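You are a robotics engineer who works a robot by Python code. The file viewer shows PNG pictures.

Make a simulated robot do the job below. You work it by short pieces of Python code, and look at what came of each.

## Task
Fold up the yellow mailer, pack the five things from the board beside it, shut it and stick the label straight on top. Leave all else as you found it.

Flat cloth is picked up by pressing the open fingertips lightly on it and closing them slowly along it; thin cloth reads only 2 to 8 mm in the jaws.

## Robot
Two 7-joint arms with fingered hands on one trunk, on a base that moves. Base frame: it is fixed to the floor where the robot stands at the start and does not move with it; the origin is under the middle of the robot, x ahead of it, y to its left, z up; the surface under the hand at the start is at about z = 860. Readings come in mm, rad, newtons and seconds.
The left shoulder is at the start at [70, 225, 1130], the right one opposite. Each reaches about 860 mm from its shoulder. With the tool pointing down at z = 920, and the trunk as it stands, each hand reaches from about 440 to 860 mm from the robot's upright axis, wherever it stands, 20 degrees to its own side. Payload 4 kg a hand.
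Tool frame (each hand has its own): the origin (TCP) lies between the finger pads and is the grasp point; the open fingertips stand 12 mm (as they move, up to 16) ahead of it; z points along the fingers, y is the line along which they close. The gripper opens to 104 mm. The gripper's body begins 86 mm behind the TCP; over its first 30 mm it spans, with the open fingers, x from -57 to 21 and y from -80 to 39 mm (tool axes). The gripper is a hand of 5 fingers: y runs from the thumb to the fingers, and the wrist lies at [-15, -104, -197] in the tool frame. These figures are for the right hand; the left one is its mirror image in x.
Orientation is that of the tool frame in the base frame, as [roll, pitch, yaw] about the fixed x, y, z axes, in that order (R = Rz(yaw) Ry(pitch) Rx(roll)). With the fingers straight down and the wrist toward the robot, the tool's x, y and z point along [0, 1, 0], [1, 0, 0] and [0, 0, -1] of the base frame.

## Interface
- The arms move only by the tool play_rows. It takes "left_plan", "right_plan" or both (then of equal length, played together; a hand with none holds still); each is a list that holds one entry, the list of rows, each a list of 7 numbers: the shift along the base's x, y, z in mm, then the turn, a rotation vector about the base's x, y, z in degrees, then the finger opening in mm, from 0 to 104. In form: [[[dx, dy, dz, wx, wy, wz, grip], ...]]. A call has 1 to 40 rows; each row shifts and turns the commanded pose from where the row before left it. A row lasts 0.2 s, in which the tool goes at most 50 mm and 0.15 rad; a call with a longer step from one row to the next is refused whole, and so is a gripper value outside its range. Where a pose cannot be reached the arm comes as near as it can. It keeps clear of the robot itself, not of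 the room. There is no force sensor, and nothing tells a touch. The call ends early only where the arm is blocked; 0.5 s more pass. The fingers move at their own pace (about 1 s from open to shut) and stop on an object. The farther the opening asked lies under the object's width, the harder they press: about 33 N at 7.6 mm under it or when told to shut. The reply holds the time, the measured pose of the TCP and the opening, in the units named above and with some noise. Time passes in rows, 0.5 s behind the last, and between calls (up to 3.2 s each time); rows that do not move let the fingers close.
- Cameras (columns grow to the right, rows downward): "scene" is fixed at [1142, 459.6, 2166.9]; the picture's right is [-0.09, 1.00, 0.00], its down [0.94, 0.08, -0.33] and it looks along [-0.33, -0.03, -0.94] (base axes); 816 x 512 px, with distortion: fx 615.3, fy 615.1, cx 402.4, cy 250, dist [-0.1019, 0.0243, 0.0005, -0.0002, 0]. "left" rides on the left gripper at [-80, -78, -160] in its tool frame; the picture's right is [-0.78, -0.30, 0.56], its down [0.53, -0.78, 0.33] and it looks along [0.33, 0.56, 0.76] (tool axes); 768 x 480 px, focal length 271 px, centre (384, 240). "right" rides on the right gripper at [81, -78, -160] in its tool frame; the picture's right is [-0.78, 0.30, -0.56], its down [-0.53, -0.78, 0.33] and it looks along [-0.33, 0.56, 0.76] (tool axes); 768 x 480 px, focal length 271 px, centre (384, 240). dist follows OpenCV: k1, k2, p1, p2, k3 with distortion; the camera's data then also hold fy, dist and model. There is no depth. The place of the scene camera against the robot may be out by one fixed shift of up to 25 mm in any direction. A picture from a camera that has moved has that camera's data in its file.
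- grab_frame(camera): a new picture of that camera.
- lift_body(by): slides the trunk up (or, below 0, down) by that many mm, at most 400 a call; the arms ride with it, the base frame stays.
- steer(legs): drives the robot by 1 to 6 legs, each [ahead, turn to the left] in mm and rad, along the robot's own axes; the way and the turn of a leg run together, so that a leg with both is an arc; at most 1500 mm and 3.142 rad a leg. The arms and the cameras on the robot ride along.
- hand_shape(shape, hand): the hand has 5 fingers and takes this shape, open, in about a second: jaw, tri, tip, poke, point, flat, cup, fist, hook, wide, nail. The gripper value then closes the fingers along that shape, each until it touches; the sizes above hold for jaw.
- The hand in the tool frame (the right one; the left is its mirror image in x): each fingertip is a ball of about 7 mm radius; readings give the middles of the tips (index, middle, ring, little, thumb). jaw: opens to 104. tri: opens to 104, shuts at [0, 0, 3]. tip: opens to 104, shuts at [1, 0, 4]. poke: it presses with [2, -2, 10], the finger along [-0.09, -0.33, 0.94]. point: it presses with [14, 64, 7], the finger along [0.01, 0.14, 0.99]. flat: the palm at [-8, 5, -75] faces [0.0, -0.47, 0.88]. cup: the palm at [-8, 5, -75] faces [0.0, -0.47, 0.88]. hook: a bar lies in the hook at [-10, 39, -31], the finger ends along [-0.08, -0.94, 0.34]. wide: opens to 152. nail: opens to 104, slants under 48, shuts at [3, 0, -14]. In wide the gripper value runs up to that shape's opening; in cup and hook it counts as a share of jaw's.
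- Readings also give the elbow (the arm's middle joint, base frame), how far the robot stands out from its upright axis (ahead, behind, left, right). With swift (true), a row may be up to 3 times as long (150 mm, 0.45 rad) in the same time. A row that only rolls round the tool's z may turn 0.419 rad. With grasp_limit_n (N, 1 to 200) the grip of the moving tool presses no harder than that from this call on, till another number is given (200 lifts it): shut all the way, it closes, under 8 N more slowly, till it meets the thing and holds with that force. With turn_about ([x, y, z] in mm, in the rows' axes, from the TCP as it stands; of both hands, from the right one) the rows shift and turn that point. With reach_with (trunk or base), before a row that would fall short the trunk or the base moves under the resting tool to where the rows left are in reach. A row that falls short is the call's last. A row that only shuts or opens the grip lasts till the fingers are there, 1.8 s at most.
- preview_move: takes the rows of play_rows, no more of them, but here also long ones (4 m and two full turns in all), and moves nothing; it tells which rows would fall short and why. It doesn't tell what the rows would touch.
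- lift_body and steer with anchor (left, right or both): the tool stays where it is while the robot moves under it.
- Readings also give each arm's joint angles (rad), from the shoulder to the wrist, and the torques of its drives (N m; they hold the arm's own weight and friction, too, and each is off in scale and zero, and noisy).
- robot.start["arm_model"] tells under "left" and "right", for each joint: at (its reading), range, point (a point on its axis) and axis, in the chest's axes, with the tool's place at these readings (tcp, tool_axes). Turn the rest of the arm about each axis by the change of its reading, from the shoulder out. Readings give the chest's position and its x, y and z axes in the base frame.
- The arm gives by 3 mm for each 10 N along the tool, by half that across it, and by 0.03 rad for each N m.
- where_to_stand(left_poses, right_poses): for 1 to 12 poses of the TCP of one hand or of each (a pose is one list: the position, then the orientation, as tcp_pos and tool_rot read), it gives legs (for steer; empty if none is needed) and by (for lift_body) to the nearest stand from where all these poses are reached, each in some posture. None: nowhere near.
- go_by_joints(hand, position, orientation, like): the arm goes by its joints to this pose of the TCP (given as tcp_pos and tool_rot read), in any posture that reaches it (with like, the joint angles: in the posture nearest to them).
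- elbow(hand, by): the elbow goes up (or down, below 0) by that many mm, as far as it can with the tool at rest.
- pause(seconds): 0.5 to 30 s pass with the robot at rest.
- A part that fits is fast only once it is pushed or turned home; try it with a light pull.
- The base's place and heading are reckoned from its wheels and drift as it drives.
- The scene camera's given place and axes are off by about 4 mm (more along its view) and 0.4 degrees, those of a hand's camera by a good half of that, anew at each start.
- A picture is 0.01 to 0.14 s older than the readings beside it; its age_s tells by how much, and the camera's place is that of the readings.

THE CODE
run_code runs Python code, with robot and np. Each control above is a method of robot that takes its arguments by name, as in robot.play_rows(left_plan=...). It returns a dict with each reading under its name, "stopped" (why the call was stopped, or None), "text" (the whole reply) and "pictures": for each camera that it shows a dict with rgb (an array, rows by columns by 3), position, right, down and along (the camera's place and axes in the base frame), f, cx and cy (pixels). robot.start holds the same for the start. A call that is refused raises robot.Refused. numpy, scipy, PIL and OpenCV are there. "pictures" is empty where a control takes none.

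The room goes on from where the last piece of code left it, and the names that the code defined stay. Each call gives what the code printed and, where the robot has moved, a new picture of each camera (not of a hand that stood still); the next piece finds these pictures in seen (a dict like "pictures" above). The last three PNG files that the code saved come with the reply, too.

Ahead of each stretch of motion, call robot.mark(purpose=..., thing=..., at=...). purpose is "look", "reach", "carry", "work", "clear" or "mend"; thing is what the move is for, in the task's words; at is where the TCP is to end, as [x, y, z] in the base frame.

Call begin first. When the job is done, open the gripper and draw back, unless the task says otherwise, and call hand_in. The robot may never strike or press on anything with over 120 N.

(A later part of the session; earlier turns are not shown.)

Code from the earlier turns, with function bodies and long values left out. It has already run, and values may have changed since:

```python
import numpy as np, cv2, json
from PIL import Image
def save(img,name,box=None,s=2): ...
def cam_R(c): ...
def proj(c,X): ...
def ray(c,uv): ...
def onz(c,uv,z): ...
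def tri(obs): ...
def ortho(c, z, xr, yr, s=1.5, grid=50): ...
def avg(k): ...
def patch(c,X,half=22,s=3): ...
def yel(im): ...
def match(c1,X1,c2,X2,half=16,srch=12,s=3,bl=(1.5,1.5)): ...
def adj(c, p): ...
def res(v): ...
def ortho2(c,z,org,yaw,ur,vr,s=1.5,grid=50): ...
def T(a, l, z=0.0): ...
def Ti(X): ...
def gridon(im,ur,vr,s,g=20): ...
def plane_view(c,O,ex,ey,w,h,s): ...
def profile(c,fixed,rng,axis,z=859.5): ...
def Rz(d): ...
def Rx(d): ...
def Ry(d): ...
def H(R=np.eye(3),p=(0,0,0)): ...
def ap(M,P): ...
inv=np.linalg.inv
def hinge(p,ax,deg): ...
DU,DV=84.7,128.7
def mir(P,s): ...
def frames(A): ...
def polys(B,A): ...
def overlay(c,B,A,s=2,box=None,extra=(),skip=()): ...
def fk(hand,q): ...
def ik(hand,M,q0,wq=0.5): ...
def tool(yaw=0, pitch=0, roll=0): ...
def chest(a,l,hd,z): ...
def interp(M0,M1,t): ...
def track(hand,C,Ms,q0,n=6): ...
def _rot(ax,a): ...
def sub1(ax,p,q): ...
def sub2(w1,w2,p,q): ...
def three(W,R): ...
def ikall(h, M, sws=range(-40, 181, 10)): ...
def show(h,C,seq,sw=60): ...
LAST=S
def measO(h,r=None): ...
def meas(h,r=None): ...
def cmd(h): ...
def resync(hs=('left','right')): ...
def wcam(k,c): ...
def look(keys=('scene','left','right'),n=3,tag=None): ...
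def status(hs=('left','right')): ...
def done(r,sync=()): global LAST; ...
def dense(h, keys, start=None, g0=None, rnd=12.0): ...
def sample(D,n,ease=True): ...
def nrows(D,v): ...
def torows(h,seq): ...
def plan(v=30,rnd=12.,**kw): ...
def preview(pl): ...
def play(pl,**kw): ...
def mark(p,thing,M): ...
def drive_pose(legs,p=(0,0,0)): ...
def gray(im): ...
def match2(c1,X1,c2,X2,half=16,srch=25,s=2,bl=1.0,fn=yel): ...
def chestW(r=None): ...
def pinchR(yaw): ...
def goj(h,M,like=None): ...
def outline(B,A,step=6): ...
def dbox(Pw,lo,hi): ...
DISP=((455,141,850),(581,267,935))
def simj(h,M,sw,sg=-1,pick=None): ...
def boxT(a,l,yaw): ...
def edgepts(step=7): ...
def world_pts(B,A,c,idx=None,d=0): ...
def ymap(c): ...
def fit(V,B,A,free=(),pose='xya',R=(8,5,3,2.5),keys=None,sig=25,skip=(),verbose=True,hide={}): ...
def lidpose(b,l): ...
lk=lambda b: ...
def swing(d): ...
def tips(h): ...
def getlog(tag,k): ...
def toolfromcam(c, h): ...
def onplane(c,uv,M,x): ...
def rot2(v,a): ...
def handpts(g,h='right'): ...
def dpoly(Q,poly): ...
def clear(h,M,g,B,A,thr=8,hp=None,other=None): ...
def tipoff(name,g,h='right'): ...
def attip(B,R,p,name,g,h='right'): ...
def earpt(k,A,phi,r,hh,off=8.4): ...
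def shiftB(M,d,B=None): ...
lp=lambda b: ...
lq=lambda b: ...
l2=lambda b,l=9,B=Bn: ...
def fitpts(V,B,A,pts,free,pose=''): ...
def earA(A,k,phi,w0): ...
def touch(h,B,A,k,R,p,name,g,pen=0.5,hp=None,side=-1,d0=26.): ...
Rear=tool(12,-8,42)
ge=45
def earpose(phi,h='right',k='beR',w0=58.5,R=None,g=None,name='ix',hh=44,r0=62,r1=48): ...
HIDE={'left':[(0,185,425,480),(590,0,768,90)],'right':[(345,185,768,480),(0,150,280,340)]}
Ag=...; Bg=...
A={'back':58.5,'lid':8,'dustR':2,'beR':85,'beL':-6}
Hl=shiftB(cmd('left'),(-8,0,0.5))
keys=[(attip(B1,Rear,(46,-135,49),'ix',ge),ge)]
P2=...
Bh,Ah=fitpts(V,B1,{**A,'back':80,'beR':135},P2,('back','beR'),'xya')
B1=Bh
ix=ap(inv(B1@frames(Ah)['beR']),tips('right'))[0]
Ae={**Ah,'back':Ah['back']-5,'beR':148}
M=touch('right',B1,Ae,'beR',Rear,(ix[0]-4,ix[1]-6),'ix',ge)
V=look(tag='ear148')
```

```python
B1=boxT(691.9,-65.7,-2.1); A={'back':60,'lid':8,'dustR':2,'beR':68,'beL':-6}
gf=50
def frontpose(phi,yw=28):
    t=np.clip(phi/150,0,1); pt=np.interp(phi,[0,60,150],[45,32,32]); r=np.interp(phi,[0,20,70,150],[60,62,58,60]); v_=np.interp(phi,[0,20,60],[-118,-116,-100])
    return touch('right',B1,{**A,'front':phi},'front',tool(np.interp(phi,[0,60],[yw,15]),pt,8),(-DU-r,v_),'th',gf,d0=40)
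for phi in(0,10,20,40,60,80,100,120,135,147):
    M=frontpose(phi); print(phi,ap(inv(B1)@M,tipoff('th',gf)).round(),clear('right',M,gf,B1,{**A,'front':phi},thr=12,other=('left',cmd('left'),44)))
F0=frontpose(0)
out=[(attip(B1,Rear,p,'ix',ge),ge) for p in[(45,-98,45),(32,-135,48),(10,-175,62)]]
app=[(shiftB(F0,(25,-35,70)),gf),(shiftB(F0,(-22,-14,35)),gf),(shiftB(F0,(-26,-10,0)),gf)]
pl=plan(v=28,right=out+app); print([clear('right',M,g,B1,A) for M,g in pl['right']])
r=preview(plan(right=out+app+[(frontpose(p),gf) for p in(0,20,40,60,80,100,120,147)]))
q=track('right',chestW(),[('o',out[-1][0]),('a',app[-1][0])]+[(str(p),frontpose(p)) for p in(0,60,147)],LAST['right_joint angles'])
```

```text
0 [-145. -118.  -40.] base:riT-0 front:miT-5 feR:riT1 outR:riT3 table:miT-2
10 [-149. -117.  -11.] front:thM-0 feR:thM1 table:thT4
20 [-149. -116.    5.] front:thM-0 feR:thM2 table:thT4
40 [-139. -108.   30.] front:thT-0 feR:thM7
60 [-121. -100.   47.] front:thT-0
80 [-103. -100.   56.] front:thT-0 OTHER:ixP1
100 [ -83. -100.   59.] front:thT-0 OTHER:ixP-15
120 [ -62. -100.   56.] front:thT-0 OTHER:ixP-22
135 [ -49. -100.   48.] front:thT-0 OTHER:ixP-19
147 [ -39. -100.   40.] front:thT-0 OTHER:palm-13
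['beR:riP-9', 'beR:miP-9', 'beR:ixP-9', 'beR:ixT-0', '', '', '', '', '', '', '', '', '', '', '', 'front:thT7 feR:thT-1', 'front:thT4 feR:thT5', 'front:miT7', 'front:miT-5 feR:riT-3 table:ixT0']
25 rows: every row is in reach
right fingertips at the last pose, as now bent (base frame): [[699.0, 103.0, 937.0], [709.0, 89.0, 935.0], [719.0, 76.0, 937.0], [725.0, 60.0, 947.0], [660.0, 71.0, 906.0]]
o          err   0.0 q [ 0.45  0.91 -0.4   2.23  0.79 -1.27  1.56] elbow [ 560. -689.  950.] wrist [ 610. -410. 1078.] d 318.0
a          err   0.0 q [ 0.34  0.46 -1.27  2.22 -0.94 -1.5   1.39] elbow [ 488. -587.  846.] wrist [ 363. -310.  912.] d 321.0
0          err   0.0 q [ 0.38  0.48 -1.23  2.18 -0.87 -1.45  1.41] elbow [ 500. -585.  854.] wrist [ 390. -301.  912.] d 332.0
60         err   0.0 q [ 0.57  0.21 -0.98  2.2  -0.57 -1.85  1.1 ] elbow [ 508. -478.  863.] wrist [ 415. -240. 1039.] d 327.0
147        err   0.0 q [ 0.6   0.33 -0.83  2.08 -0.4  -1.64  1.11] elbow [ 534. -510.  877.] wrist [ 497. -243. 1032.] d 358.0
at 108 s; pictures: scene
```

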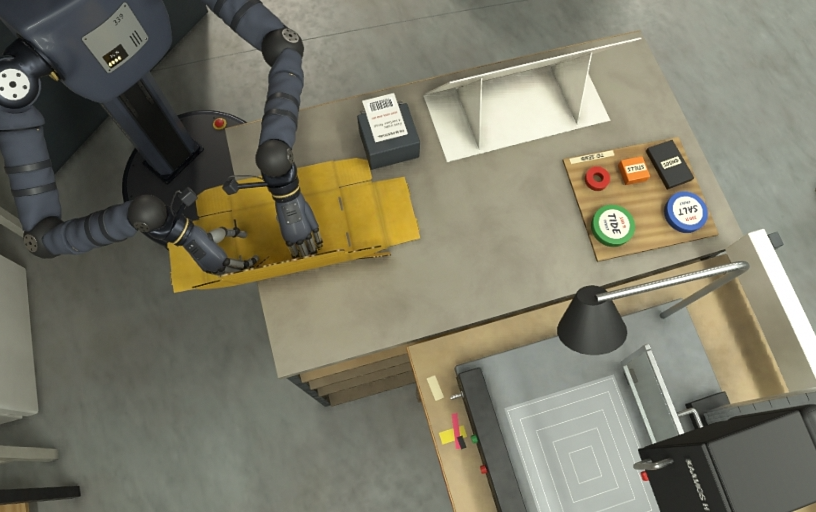

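```python
HOLD=B1@H(tool(-12),(30,42,8.5)); gh=44
def frontpose(phi,yw=28):
    pt=np.interp(phi,[0,60,150],[45,32,32]); r=np.interp(phi,[0,20,70,150],[61,62,58,58]); v_=np.interp(phi,[0,20,60],[-121,-120,-110])
    return touch('right',B1,{**A,'front':phi},'front',tool(np.interp(phi,[0,60],[yw,15]),pt,10),(-DU-r,v_),'th',gf,d0=25)
for phi in(0,10,20,40,60,80,100,120,135,147):
    M=frontpose(phi); print(phi,ap(inv(B1)@M,tipoff('th',gf)).round(),clear('right',M,gf,B1,{**A,'front':phi},thr=12,other=('left',HOLD,gh)),'|',clear('left',HOLD,gh,B1,{**A,'front':phi},thr=12))
F0=frontpose(0)
app=[(shiftB(F0,(20,-35,65)),gf),(shiftB(F0,(-22,-14,32)),gf),(shiftB(F0,(-26,-12,-2)),gf)]
mark('clear','the yellow mailer (back right ear)',out[-1][0]); play(plan(v=18,right=out))
pl=plan(v=26,right=app,left=[(shiftB(cmd('left'),(0,4,16)),gh),(shiftB(HOLD,(0,-3,20)),gh),(shiftB(HOLD,(0,0,4)),gh)])
for h in pl: pl[h]+=[(pl[h][-1][0] if h=='right' else HOLD,pl[h][-1][1])]
print([clear('right',M,g,B1,A) for M,g in pl['right']]); preview(pl)
mark('reach','the yellow mailer (front wall)',app[-1][0]); play(pl); status()
V=look(tag='front0')
HIDE={'left':[(0,185,425,480)],'right':[(345,185,768,480)]}
Bg,Ag=fit(V,B1,A,free=(),pose='xya',hide=HIDE,R=(5,3,3),skip=('lid','tuck','dustL','dustR','beL','beR','back'))
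Image.fromarray(overlay(V['right'],Bg,A,1.8,extra=list(tips('right'))+[T(a,-166,860) for a in range(400,640,20)])).save('a.png')
```

```text
0 [-146. -121.  -22.] front:thM-0 feR:thM-2 table:thT8 | base:miT-7 back:riT12 table:miT-5
10 [-149. -121.   -9.] front:thM-0 feR:thM0 table:thT7 | base:miT-7 back:riT12 table:miT-5
20 [-149. -120.    5.] front:thM-0 feR:thT1 table:thT8 | base:miT-7 back:riT12 table:miT-5
40 [-139. -115.   30.] front:thT-0 feR:thT2 | base:miT-7 back:riT12 table:miT-5
60 [-121. -110.   47.] front:thT-0 feR:thT7 | base:miT-7 back:riT12 table:miT-5
80 [-103. -110.   56.] front:thT-0 feR:thT10 | base:miT-7 back:riT12 table:miT-5
100 [ -83. -110.   59.] front:thT-0 feR:thT10 | base:miT-7 back:riT12 table:miT-5
120 [ -63. -110.   54.] front:thT-0 feR:thT10 | base:miT-7 back:riT12 table:miT-5
135 [ -50. -110.   47.] front:thT-0 feR:thT10 | base:miT-7 front:thP9 back:riT12 table:miT-5
147 [ -41. -110.   39.] front:thT-0 feR:thT10 | base:miT-7 front:thM6 back:riT12 table:miT-5
['', '', '', '', '', '', '', '', '', '', '', '', 'front:thT5 feR:thT3', '', '', '']
16 rows: every row is in reach
left fingertips at the last pose, as now bent (base frame): [[712.0, 224.0, 866.0], [711.0, 240.0, 866.0], [709.0, 256.0, 870.0], [711.0, 271.0, 882.0], [653.0, 223.0, 867.0]]
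right fingertips at the last pose, as now bent (base frame): [[568.0, 32.0, 883.0], [582.0, 22.0, 882.0], [594.0, 11.0, 883.0], [602.0, -5.0, 891.0], [543.0, -2.0, 841.0]]
t 113.4 stopped None
left T [724.4 -26.9 874.8] err [ 1.6 -1.6  5.1] rot err [-0.  -0.2 -0.3] grip 44.5 q [ 1.22  0.08 -1.    0.91  1.09 -1.11 -0.22] elbow [ 320.   17. 1028.]
right T [ 531.6 -185.1  865. ] err [-1.4 -0.7  0.5] rot err [ 0.1  0.  -0.1] grip 48.9 q [ 0.4   0.5  -1.32  2.28 -0.9  -1.54  1.4 ] elbow [ 506. -588.  857.]
box [695.  -64.  861.2] rpy [ 0.   0.  -1.9] {} n [('scene', 134), ('right', 91)] med 0.99
at 113 s; pictures: scene, right, left, a.png
```

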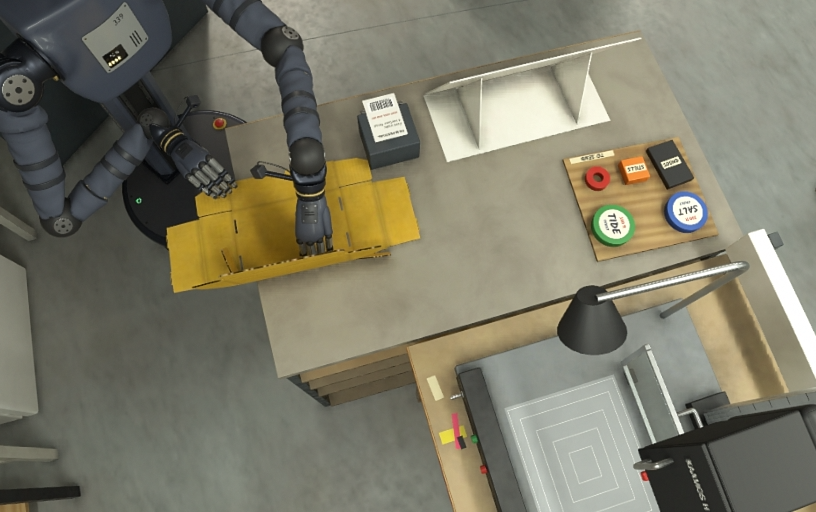

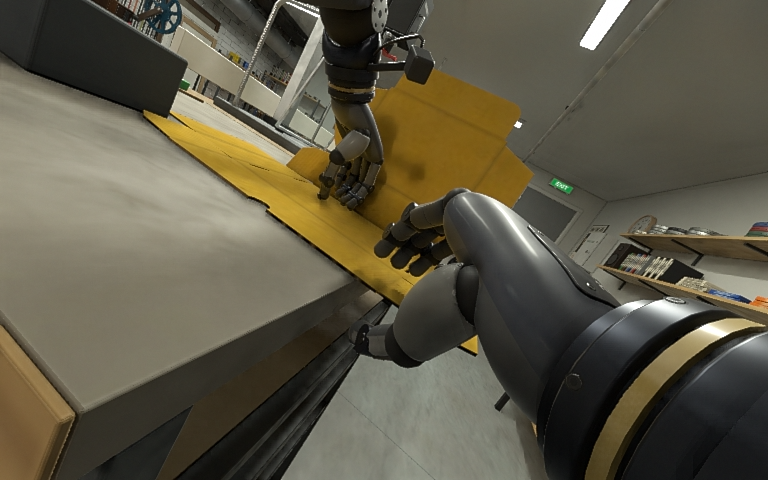

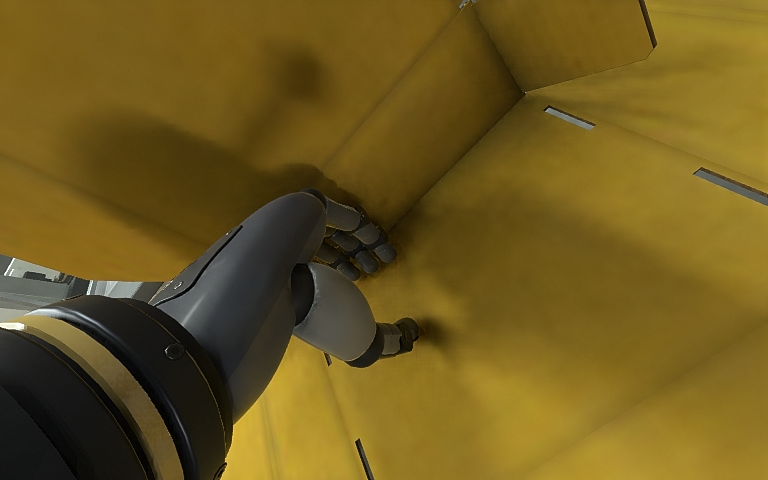

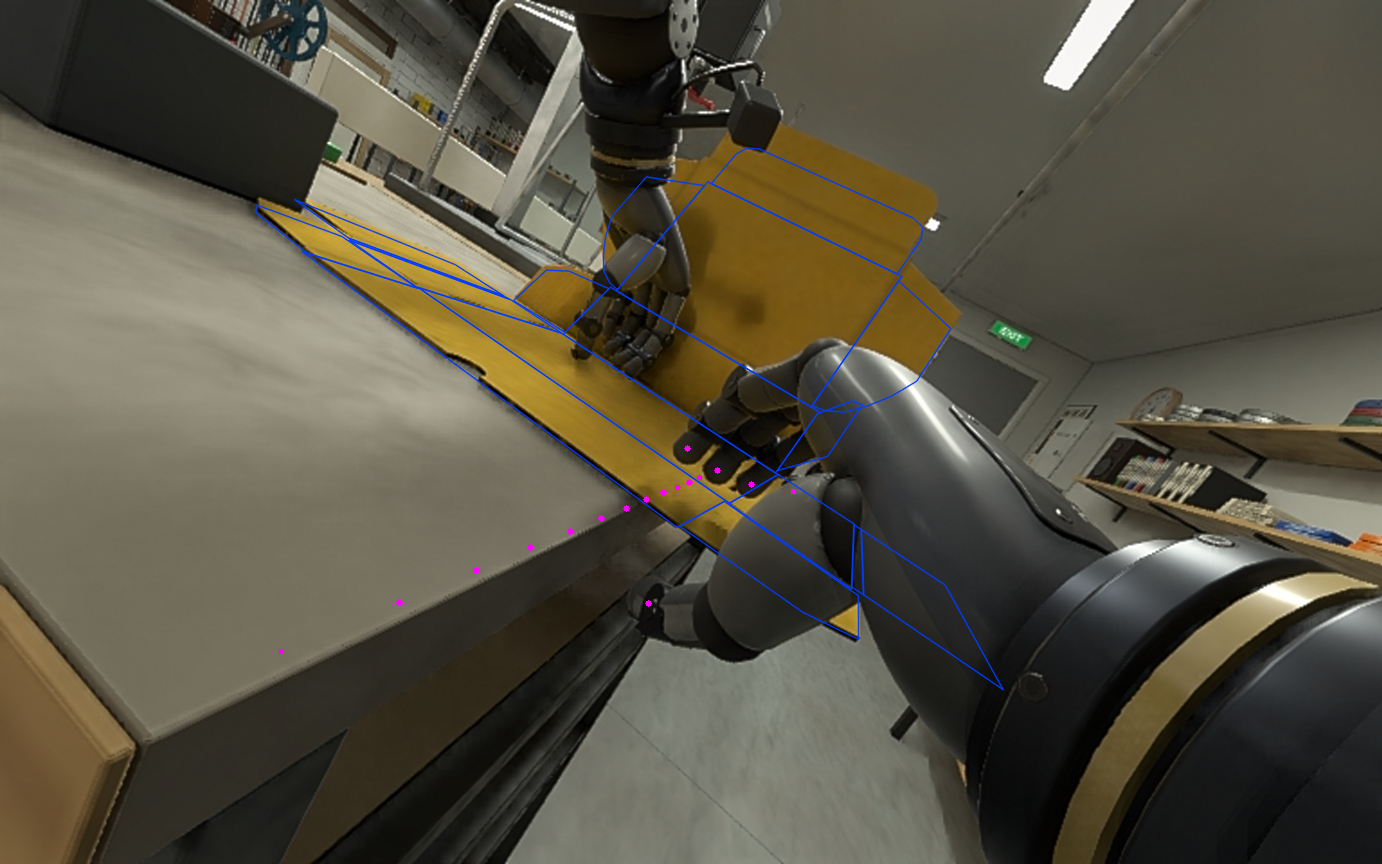

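```python
B1=boxT(693.5,-65,-2.0)
Bh,Ah=fitpts(V,B1,{**A,'back':72,'beR':85},[('left','beR',(89,-206.5),(652,57)),('left','back',(158.4,-126.2),(470,3)),('left','base',(62.5,-122.5),(547,109)),('left','base',(27.5,-122.5),(593,126)),('left','base',(-27.5,-122.5),(697,172)),('right','tuck',(324.1,-118),(505,144)),('right','dustR',(295,-183.3),(534,174))],('back','lid','beR'),'xy')
A={**A,**{k:Ah[k] for k in('back','lid','beR')}}
keys=[(frontpose(p),gf) for p in(0,5,10,15,20,30,40,50,60)]
mark('work','the yellow mailer (front wall)',keys[-1][0])
play(plan(v=10,rnd=3,right=keys)); status()
V=look(tag='front60')
Bg,Ag=fit(V,B1,{**A,'front':60},free=('front',),pose='xya',hide=HIDE,R=(8,5,3,3),skip=('lid','tuck','dustL','dustR','beL','beR','back'))
Image.fromarray(overlay(V['right'],Bg,Ag,1.8,extra=list(tips('right')))).save('a.png')
```

```text
box [688.8 -66.3 861.2] rpy [ 0.  0. -2.] {'back': 64.2, 'lid': 10.1, 'beR': 80.5} res [-0.3 -0.3 -2.6 -4.9 -1.6 -0.4 -0.4  2.7  1.4  1.9  1.5  0.1  1.1  1.8]
t 116.7 stopped None
left T [725.3 -26.9 878. ] err [ 2.5 -1.3  8.3] rot err [ 0.2 -0.  -0.4] grip 42.5 q [ 1.23  0.08 -1.    0.9   1.09 -1.12 -0.22] elbow [ 325.   14. 1031.]
right T [ 590.7 -165.6  929.8] err [-2.2 -0.2 -0.6] rot err [0.1 0.3 0. ] grip 49.6 q [ 0.56  0.26 -0.98  2.25 -0.53 -1.84  1.13] elbow [ 515. -493.  863.]
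box [694.3 -63.  861.2] rpy [ 0.   0.  -1.3] {'front': '54.8±0.4'} n [('scene', 140), ('right', 32)] med 0.74
at 117 s; pictures: scene, right, left, a.png
```

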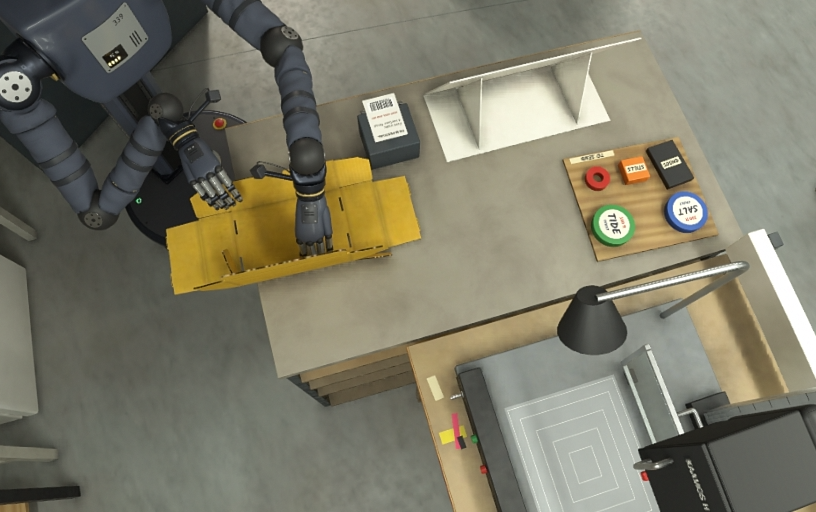

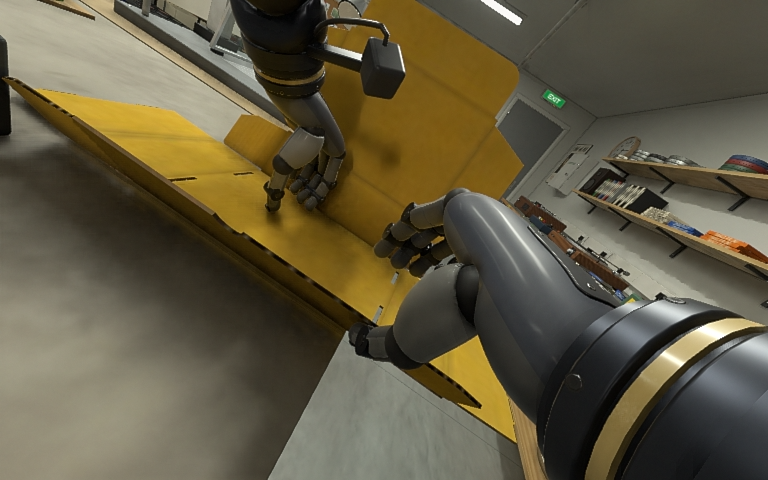

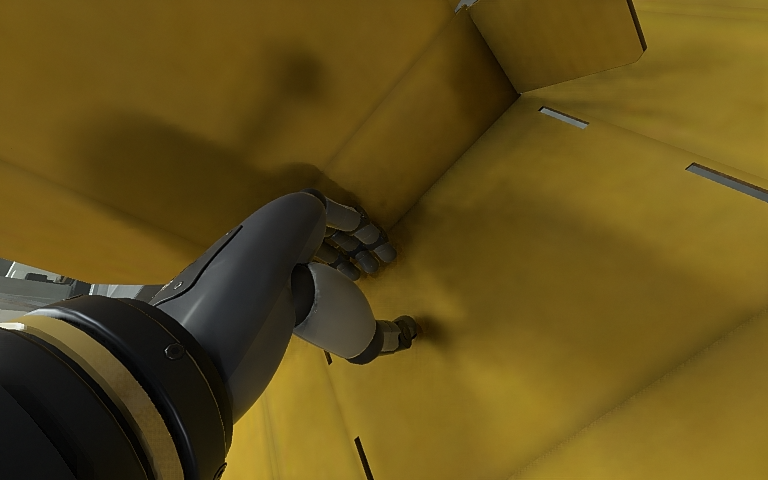

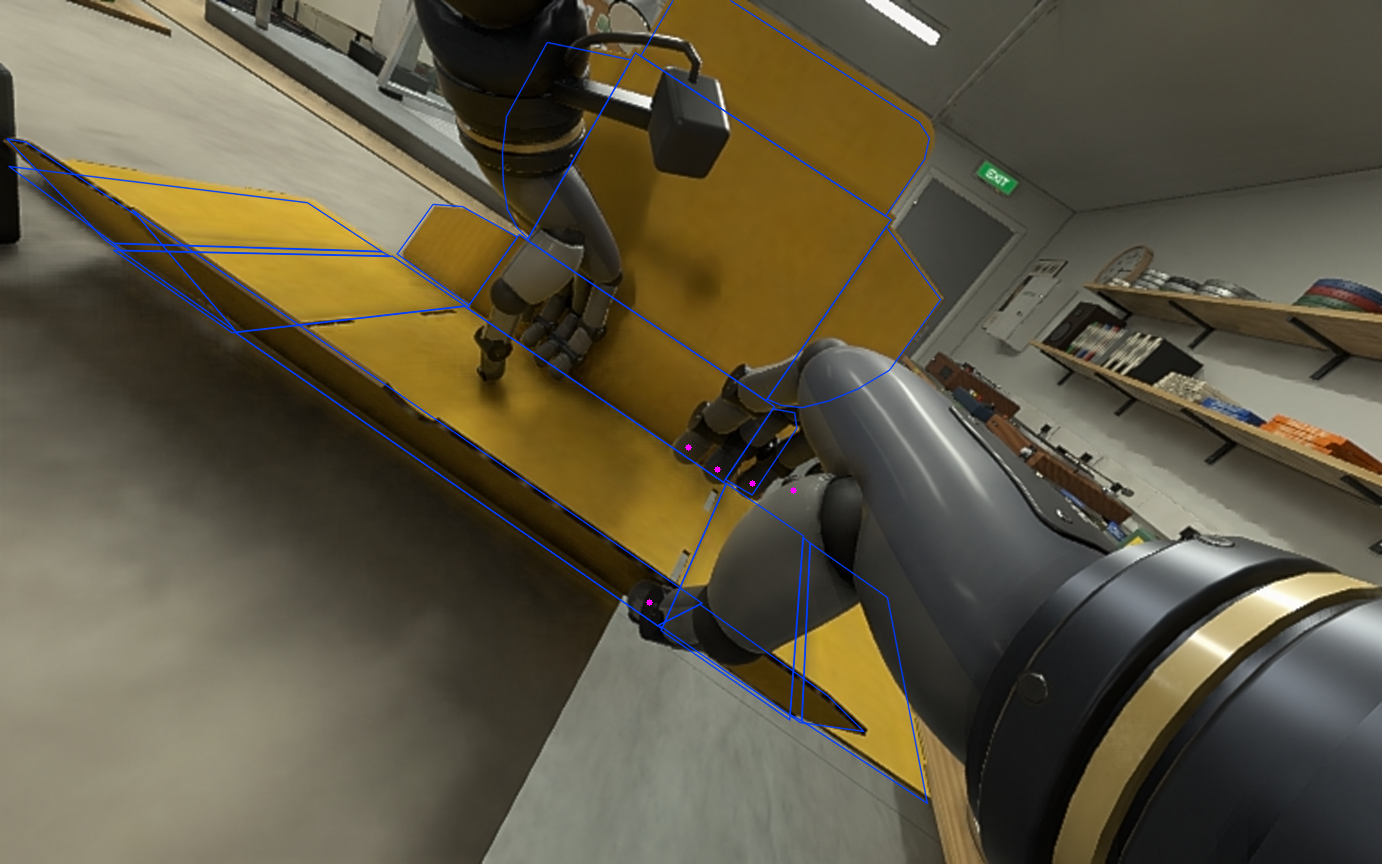

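```python
B1=boxT(694,-63.5,-1.4)
def frontpose2(phi):
    v_=np.interp(phi,[58,85],[-110,-72]); rl=np.interp(phi,[58,85],[10,32]); pt=np.interp(phi,[58,100,150],[32,28,20])
    return touch('right',B1,{**A,'front':phi},'front',tool(12,pt,rl),(-DU-np.interp(phi,[58,90,150],[58,61,61]),v_),'th',gf,d0=25)
for phi in(62,70,78,86,100,120,135,147):
    M=frontpose2(phi); print(phi,ap(inv(B1)@M,tipoff('th',gf)).round(),clear('right',M,gf,B1,{**A,'front':phi},thr=12,other=('left',HOLD,gh)))
keys=[(frontpose2(p),gf) for p in(63,67,72,78,86,95,105)]
r=preview(plan(right=keys+[(frontpose2(p),gf) for p in(120,135,147)]))
```

```text
62 [-120. -104.   48.] front:thT-0 feR:thM10
70 [-113.  -93.   53.] front:thT-0
78 [-105.  -82.   57.] front:thT-0
86 [-97. -72.  60.] front:thT-0
100 [-82. -72.  62.] front:thT-0
120 [-61. -72.  57.] front:thT-0
135 [-48. -72.  49.] front:thT-0
147 [-38. -72.  40.] front:thT-0 beR:liP4
8 rows: every row is in reach
right fingertips at the last pose, as now bent (base frame): [[703.0, 133.0, 929.0], [713.0, 123.0, 921.0], [722.0, 110.0, 916.0], [733.0, 94.0, 919.0], [653.0, 98.0, 904.0]]
at 117 s; pictures: scene
```

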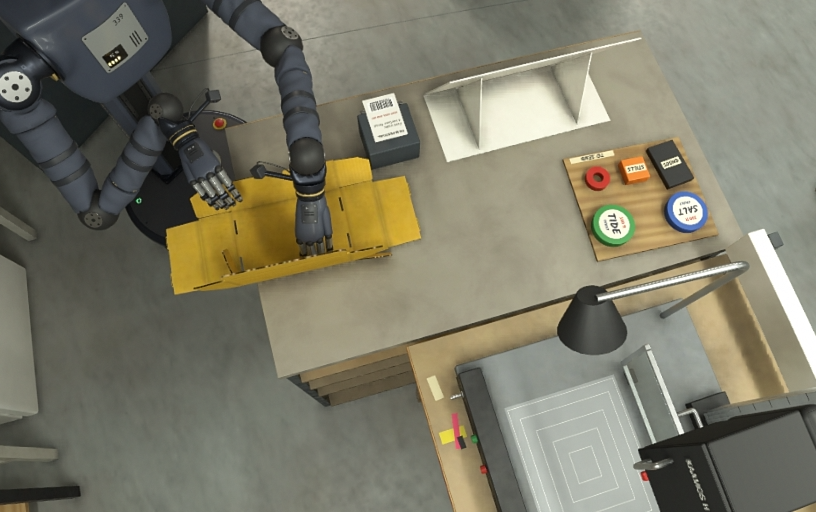

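```python
pl=plan(v=9,rnd=3,right=keys); n=len(pl['right']); Hl=shiftB(cmd('left'),(0,0,-2.5))
pl['left']=[(Hl,gh)]*n
mark('work','the yellow mailer (front wall)',keys[-1][0]); play(pl); status(); print(LAST['right_fingertips'][4],LAST['left_fingertips'])
V=look(tag='front105')
Bg,Ag=fit(V,B1,{**A,'front':100},free=('front',),pose='xya',hide=HIDE,R=(8,5,3,3),skip=('lid','tuck','dustL','dustR','beL','beR','back'))
Image.fromarray(overlay(V['right'],Bg,Ag,1.8,extra=list(tips('right')))).save('a.png')
```

```text
t 120.2 stopped None
left T [725.2 -28.5 875.1] err [ 2.9 -2.9  7.9] rot err [-0.1 -0.3 -0.2] grip 45.1 q [ 1.22  0.08 -1.    0.9   1.09 -1.11 -0.21] elbow [ 318.   15. 1026.]
right T [ 639.6 -132.2  944. ] err [-2.5 -1.4  2.1] rot err [0.1 0.  0.1] grip 48.8 q [ 0.52  0.38 -0.74  2.19 -0.22 -1.4   1.33] elbow [ 527. -534.  864.]
[-0.2, -32.9, 3.3] [[-6.5, 28.8, 4.0], [10.9, 28.6, 3.8], [27.4, 28.8, 0.1], [42.3, 32.1, -12.4], [-0.4, -31.2, 2.5]]
box [696.1 -63.4 861.2] rpy [ 0.   0.  -0.7] {'front': '99.0±0.4'} n [('scene', 143), ('left', 28), ('right', 92)] med 0.54
at 120 s; pictures: scene, right, left, a.png
```

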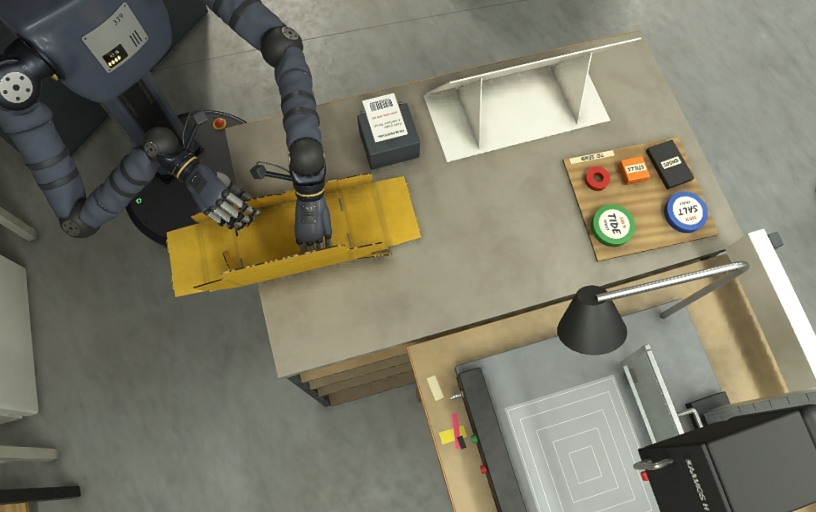

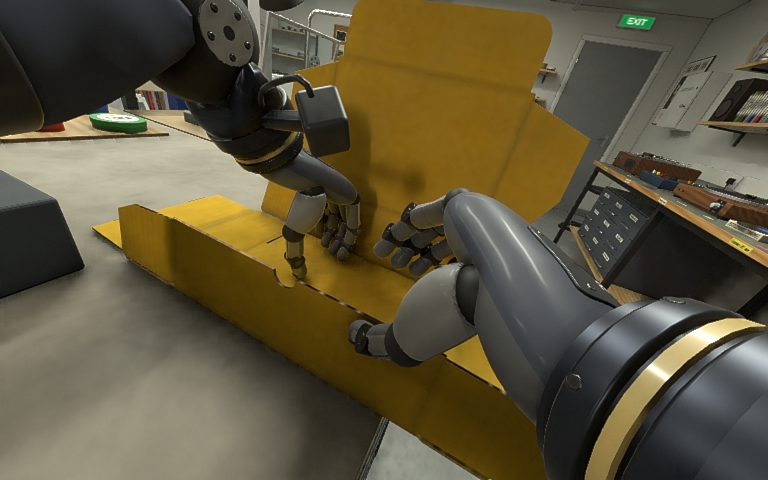

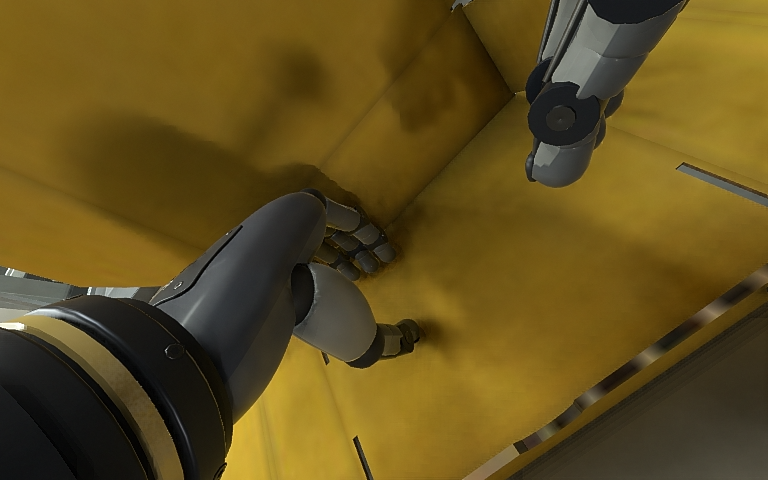

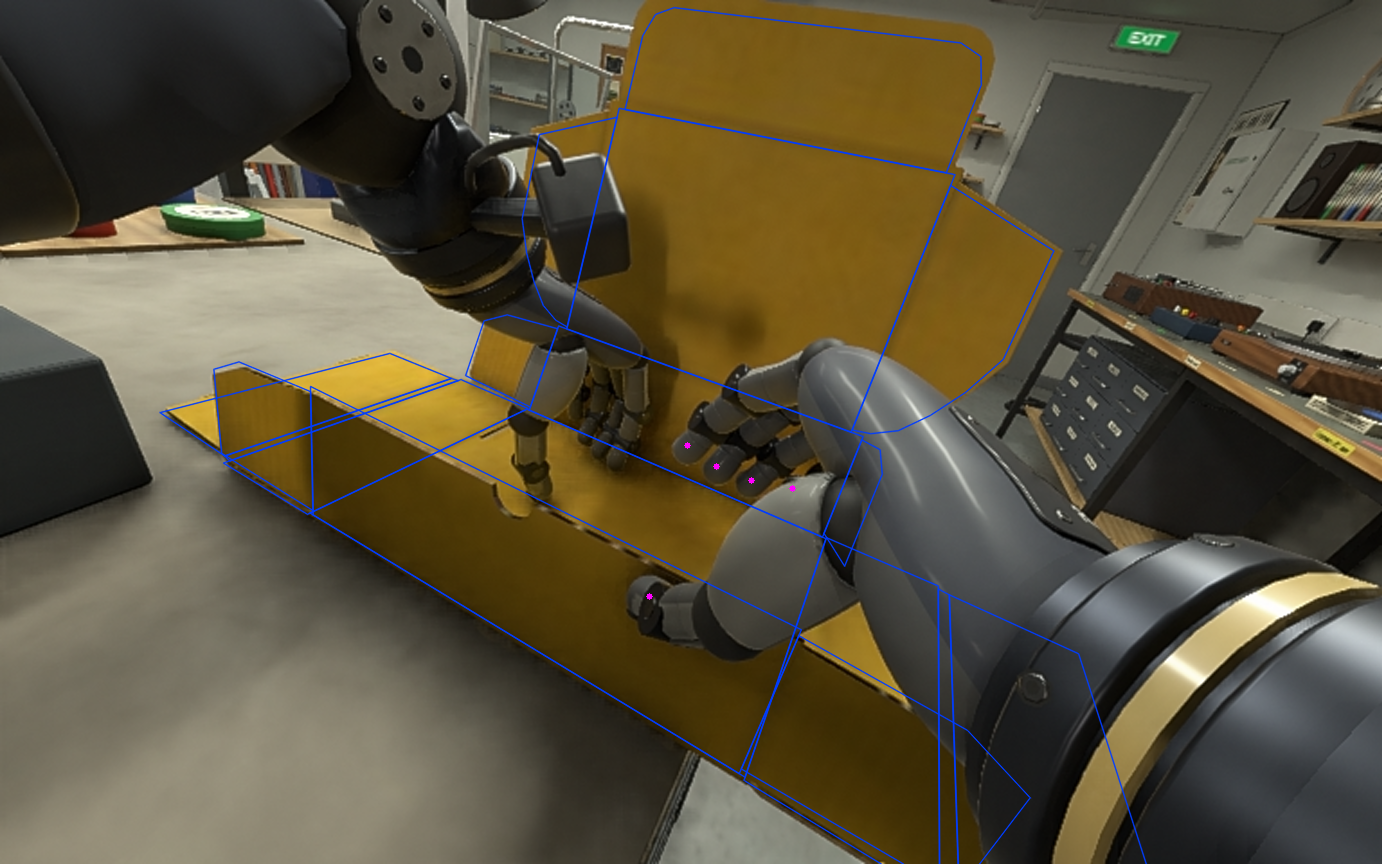

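```python
B1=boxT(696.1,-63.4,-0.7); A['back']=68
keys=[(frontpose2(p),gf) for p in(110,120,130,140,150)]
mark('work','the yellow mailer (front wall)',keys[-1][0]); play(plan(v=8,rnd=3,right=keys)); status(); print(LAST['right_fingertips'][4])
V=look(tag='front150')
Bg,Ag=fit(V,B1,{**A,'front':145},free=('front',),pose='xya',hide=HIDE,R=(5,3,3),skip=('lid','tuck','dustL','dustR','beL','beR','back'))
Image.fromarray(overlay(V['right'],Bg,Ag,1.8,extra=list(tips('right')))).save('a.png')
```

```text
t 122.7 stopped None
left T [724.  -28.6 875.1] err [ 1.8 -3.4  7.9] rot err [ 0.1 -0.3 -0.4] grip 43.5 q [ 1.22  0.08 -1.    0.9   1.09 -1.11 -0.22] elbow [ 318.   15. 1026.]
right T [ 683.1 -132.1  922.7] err [-5.1 -1.6  7.6] rot err [0.4 0.6 0.2] grip 49.8 q [ 0.55  0.42 -0.64  2.05  0.   -1.31  1.31] elbow [ 541. -546.  878.]
[2.1, -34.0, 3.4]
box [698.8 -62.6 861.2] rpy [0.  0.  0.2] {'front': '120.1±1.2'} n [('scene', 235), ('left', 32), ('right', 115)] med 0.89
at 123 s; pictures: scene, right, a.png
```

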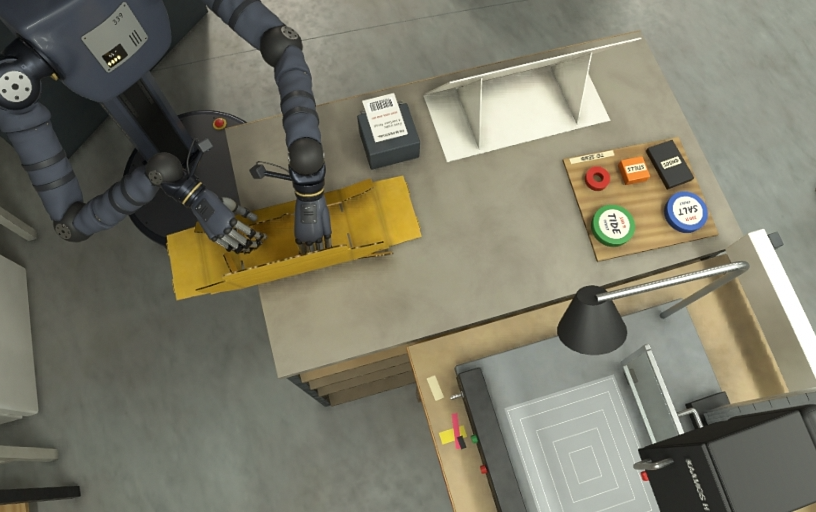

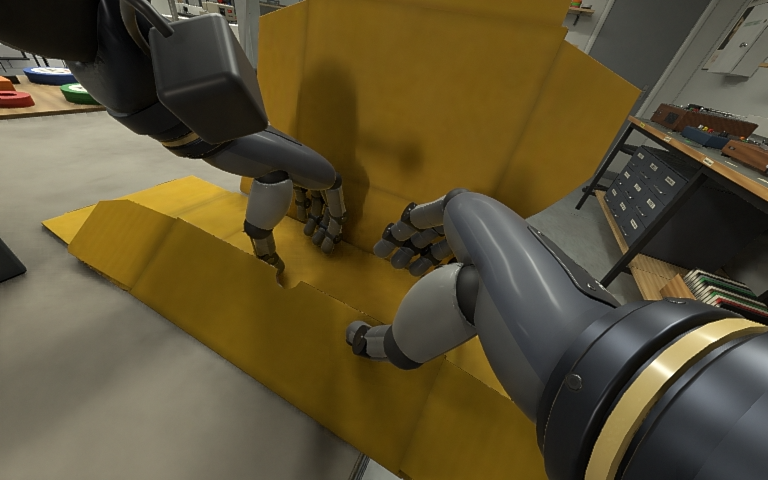

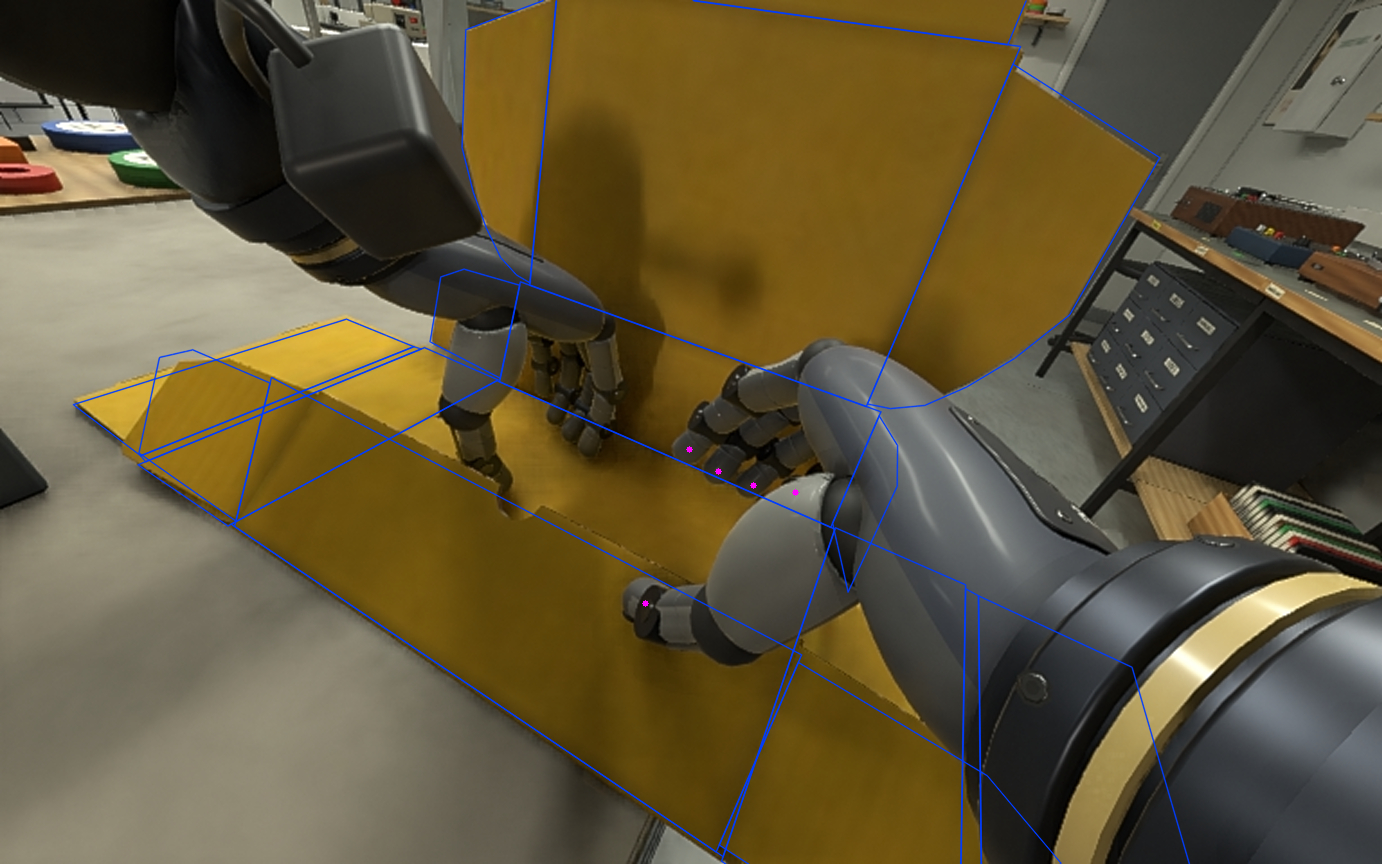

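```python
B1=boxT(698.8,-62.6,0.1)
A={**A,'front':56,'feR':-6,'feL':-6}
def thumbat(R,p,g=gf): return attip(B1,R,p,'th',g)
Rf=tool(25,42,15)
keys=[(frontpose2(p),gf) for p in(135,115,95,75)]+[(thumbat(tool(15,36,20),(-135,-120,38)),gf),(thumbat(Rf,(-150,-175,18)),gf)]
pl=plan(v=24,rnd=5,right=keys); print([clear('right',M,g,B1,A,thr=6) for M,g in pl['right'][-7:]]); preview(pl)
pl['left']=[(shiftB(cmd('left'),(0,0,2)),gh)]*len(pl['right'])
mark('reach','the yellow mailer (front right ear)',keys[-1][0]); play(pl); status()
V=look(tag='frest')
Bg,Ag=fit(V,B1,A,free=('front','feR','feL'),pose='xya',hide=HIDE,R=(8,5,3,3),sig=10,skip=('lid','tuck','dustL','dustR','beL','beR','back'))
Image.fromarray(overlay(V['right'],Bg,Ag,1.8,extra=list(tips('right')))).save('a.png')
```

```text
['', 'front:thT-8', 'front:thT4 feR:thT6', '', '', '', '']
11 rows: every row is in reach
right fingertips at the last pose, as now bent (base frame): [[620.0, 3.0, 926.0], [633.0, -6.0, 923.0], [645.0, -18.0, 922.0], [655.0, -33.0, 930.0], [588.0, -35.0, 882.0]]
t 125.4 stopped None
left T [724.3 -27.8 874.3] err [ 1.8 -2.5  5.1] rot err [-0.2 -0.2 -0.1] grip 45.3 q [ 1.22  0.08 -1.    0.91  1.09 -1.11 -0.21] elbow [ 318.   15. 1026.]
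right T [ 567.2 -229.8  905.5] err [-1.4  0.3 -0.1] rot err [ 0.2 -0.  -0.2] grip 49.9 q [ 0.27  0.68 -1.02  2.49 -0.68 -1.37  1.34] elbow [ 505. -652.  875.]
box [701.1 -63.5 861.2] rpy [0.  0.  0.5] {'front': '60.3±0.3', 'feR': '-3.1±3.4', 'feL': '-1.3±0.5'} n [('scene', 182), ('right', 72)] med 0.49
at 125 s; pictures: scene, right, a.png
```

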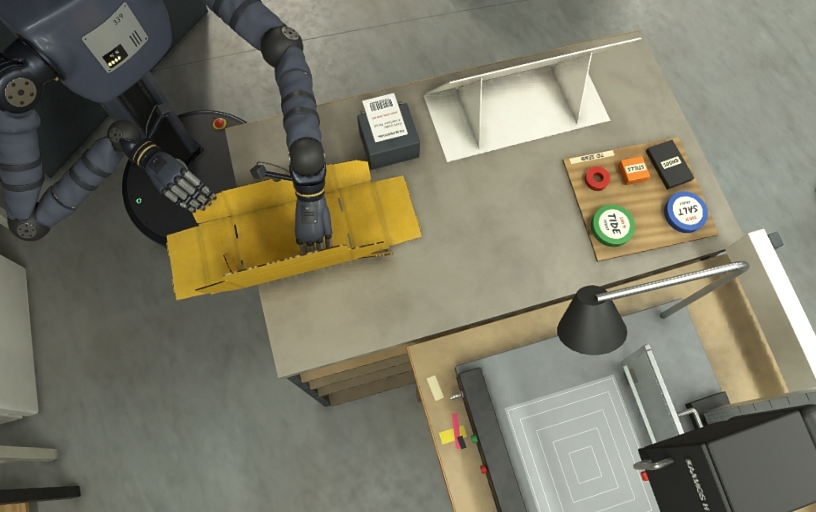

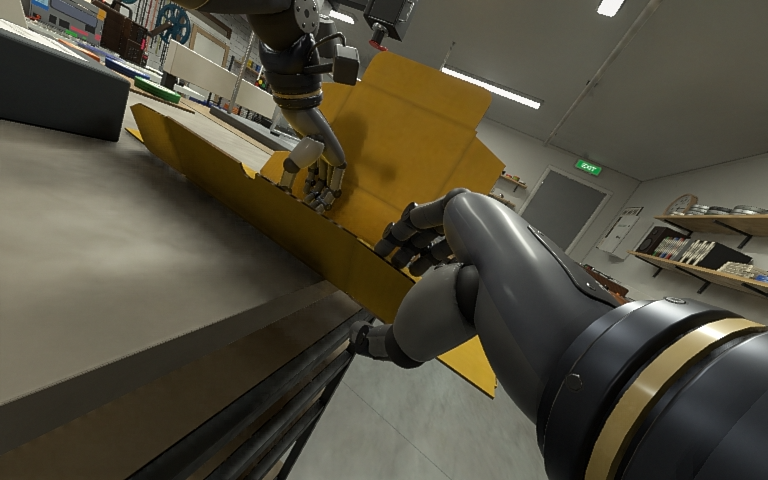

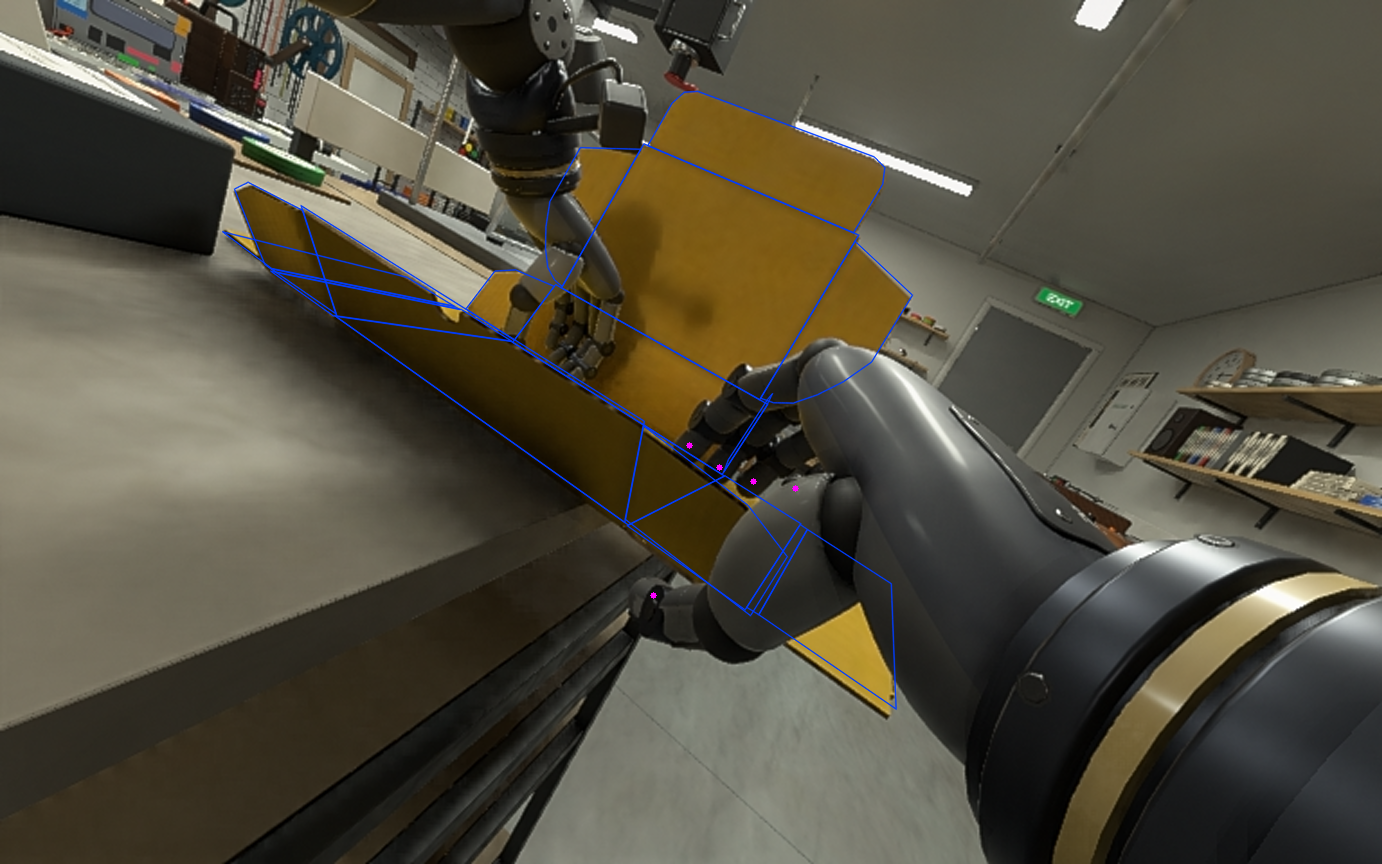

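```python
B1=boxT(700,-63,0.3); A={'back':68,'lid':10,'dustR':2,'beR':80,'beL':-6,'front':60,'feR':-3,'feL':-2,'outR':-2}
def fwall(phi): return np.interp(phi,[0,30,60,90,130,165],[60,66,68,65,58,54])
def fear(phi):
    Aa={**A,'front':fwall(phi),'feR':phi}; R=tool(np.interp(phi,[0,60,130,165],[25,50,95,105]),np.interp(phi,[0,90,165],[42,38,30]),np.interp(phi,[0,90,165],[15,5,-8]))
    return touch('right',B1,Aa,'feR',R,(-DU-np.interp(phi,[0,90,165],[28,28,36]),-126.2-np.interp(phi,[0,90,165],[60,60,56])),'th',gf,d0=22),Aa
for phi in(-3,15,30,50,70,90,110,130,150,165):
    M,Aa=fear(phi); print(phi,ap(inv(B1)@M,tipoff('th',gf)).round(),clear('right',M,gf,B1,Aa,thr=8,other=('left',cmd('left'),gh)))
r=preview(plan(right=[(fear(p)[0],gf) for p in(-3,15,30,50,70,90,110,130,150,165)]))
```

```text
-3 [-109. -186.   18.] feR:thT-0
15 [ -91. -186.   28.] feR:thT-0
30 [ -75. -182.   35.] feR:thT-0
50 [ -58. -171.   41.] feR:thT-0
70 [ -46. -155.   47.] feR:thT-0
90 [ -42. -135.   51.] feR:thT-0
110 [ -48. -114.   54.] feR:thT-0
130 [-60. -95.  54.] feR:thT-0
150 [-75. -81.  49.] feR:thT-0 OTHER:miP3
165 [-88. -74.  42.] feR:thT-0 OTHER:riP-3
14 rows: every row is in reach
right fingertips at the last pose, as now bent (base frame): [[579.0, 125.0, 938.0], [594.0, 133.0, 940.0], [608.0, 140.0, 945.0], [622.0, 143.0, 958.0], [617.0, 81.0, 907.0]]
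at 125 s; pictures: scene
```

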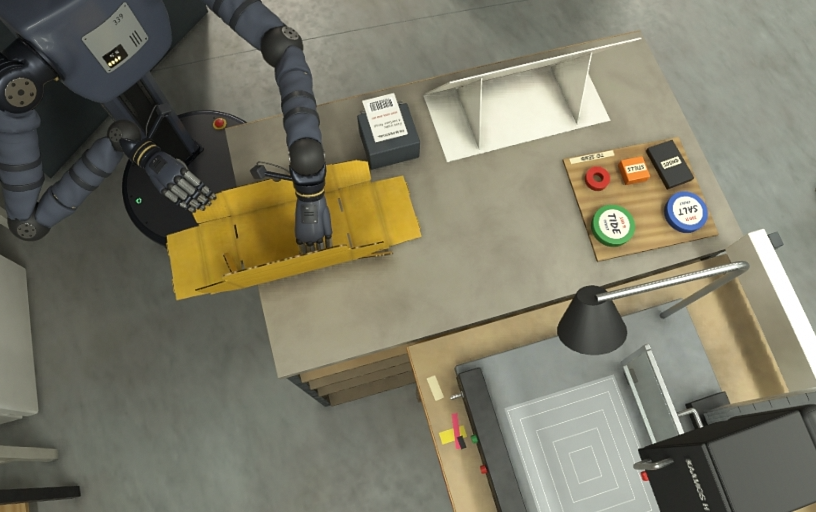

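```python
def fear(phi,th=None):
    Aa={**A,'front':fwall(phi) if th is None else th,'feR':phi}; R=tool(np.interp(phi,[0,60,130,165],[25,50,95,108]),np.interp(phi,[0,90,165],[42,40,40]),np.interp(phi,[0,90,165],[15,5,-12]))
    return touch('right',B1,Aa,'feR',R,(-DU-np.interp(phi,[0,90,165],[28,28,36]),-126.2-np.interp(phi,[0,90,165],[60,60,56])),'th',gf,d0=22),Aa
keys=[(fear(p)[0],gf) for p in(-3,15,30,50,70,90,110,130,145)]
print([clear('right',fear(p)[0],gf,B1,fear(p)[1],thr=8,other=('left',cmd('left'),gh)) for p in(130,145,165)])
mark('work','the yellow mailer (front right ear)',keys[-1][0]); play(plan(v=17,rnd=4,right=keys)); status()
V=look(tag='fe145')
Image.fromarray(overlay(V['right'],B1,fear(145)[1],2,(100,100,600,480),extra=list(tips('right')))).save('a.png')
Image.fromarray(overlay(V['left'],B1,fear(145)[1],2,(400,0,768,480),extra=list(tips('right')))).save('b.png')
```

```text
['feR:thT-0', 'feR:thT-0', 'feR:thT-0 OTHER:liP7']
t 130.1 stopped None
left T [725.2 -27.9 874.7] err [ 2.7 -2.3  5.5] rot err [-0.1 -0.3 -0.3] grip 44.7 q [ 1.22  0.08 -1.    0.91  1.09 -1.11 -0.22] elbow [ 319.   14. 1030.]
right T [ 624.  -126.9  938.1] err [-0.9 -0.5  1. ] rot err [0.3 0.  0. ] grip 49.8 q [ 1.48  0.94 -1.8   1.9   0.63  0.07  0.67] elbow [ 646. -629. 1105.]
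at 130 s; pictures: scene, right, a.png, b.png
```

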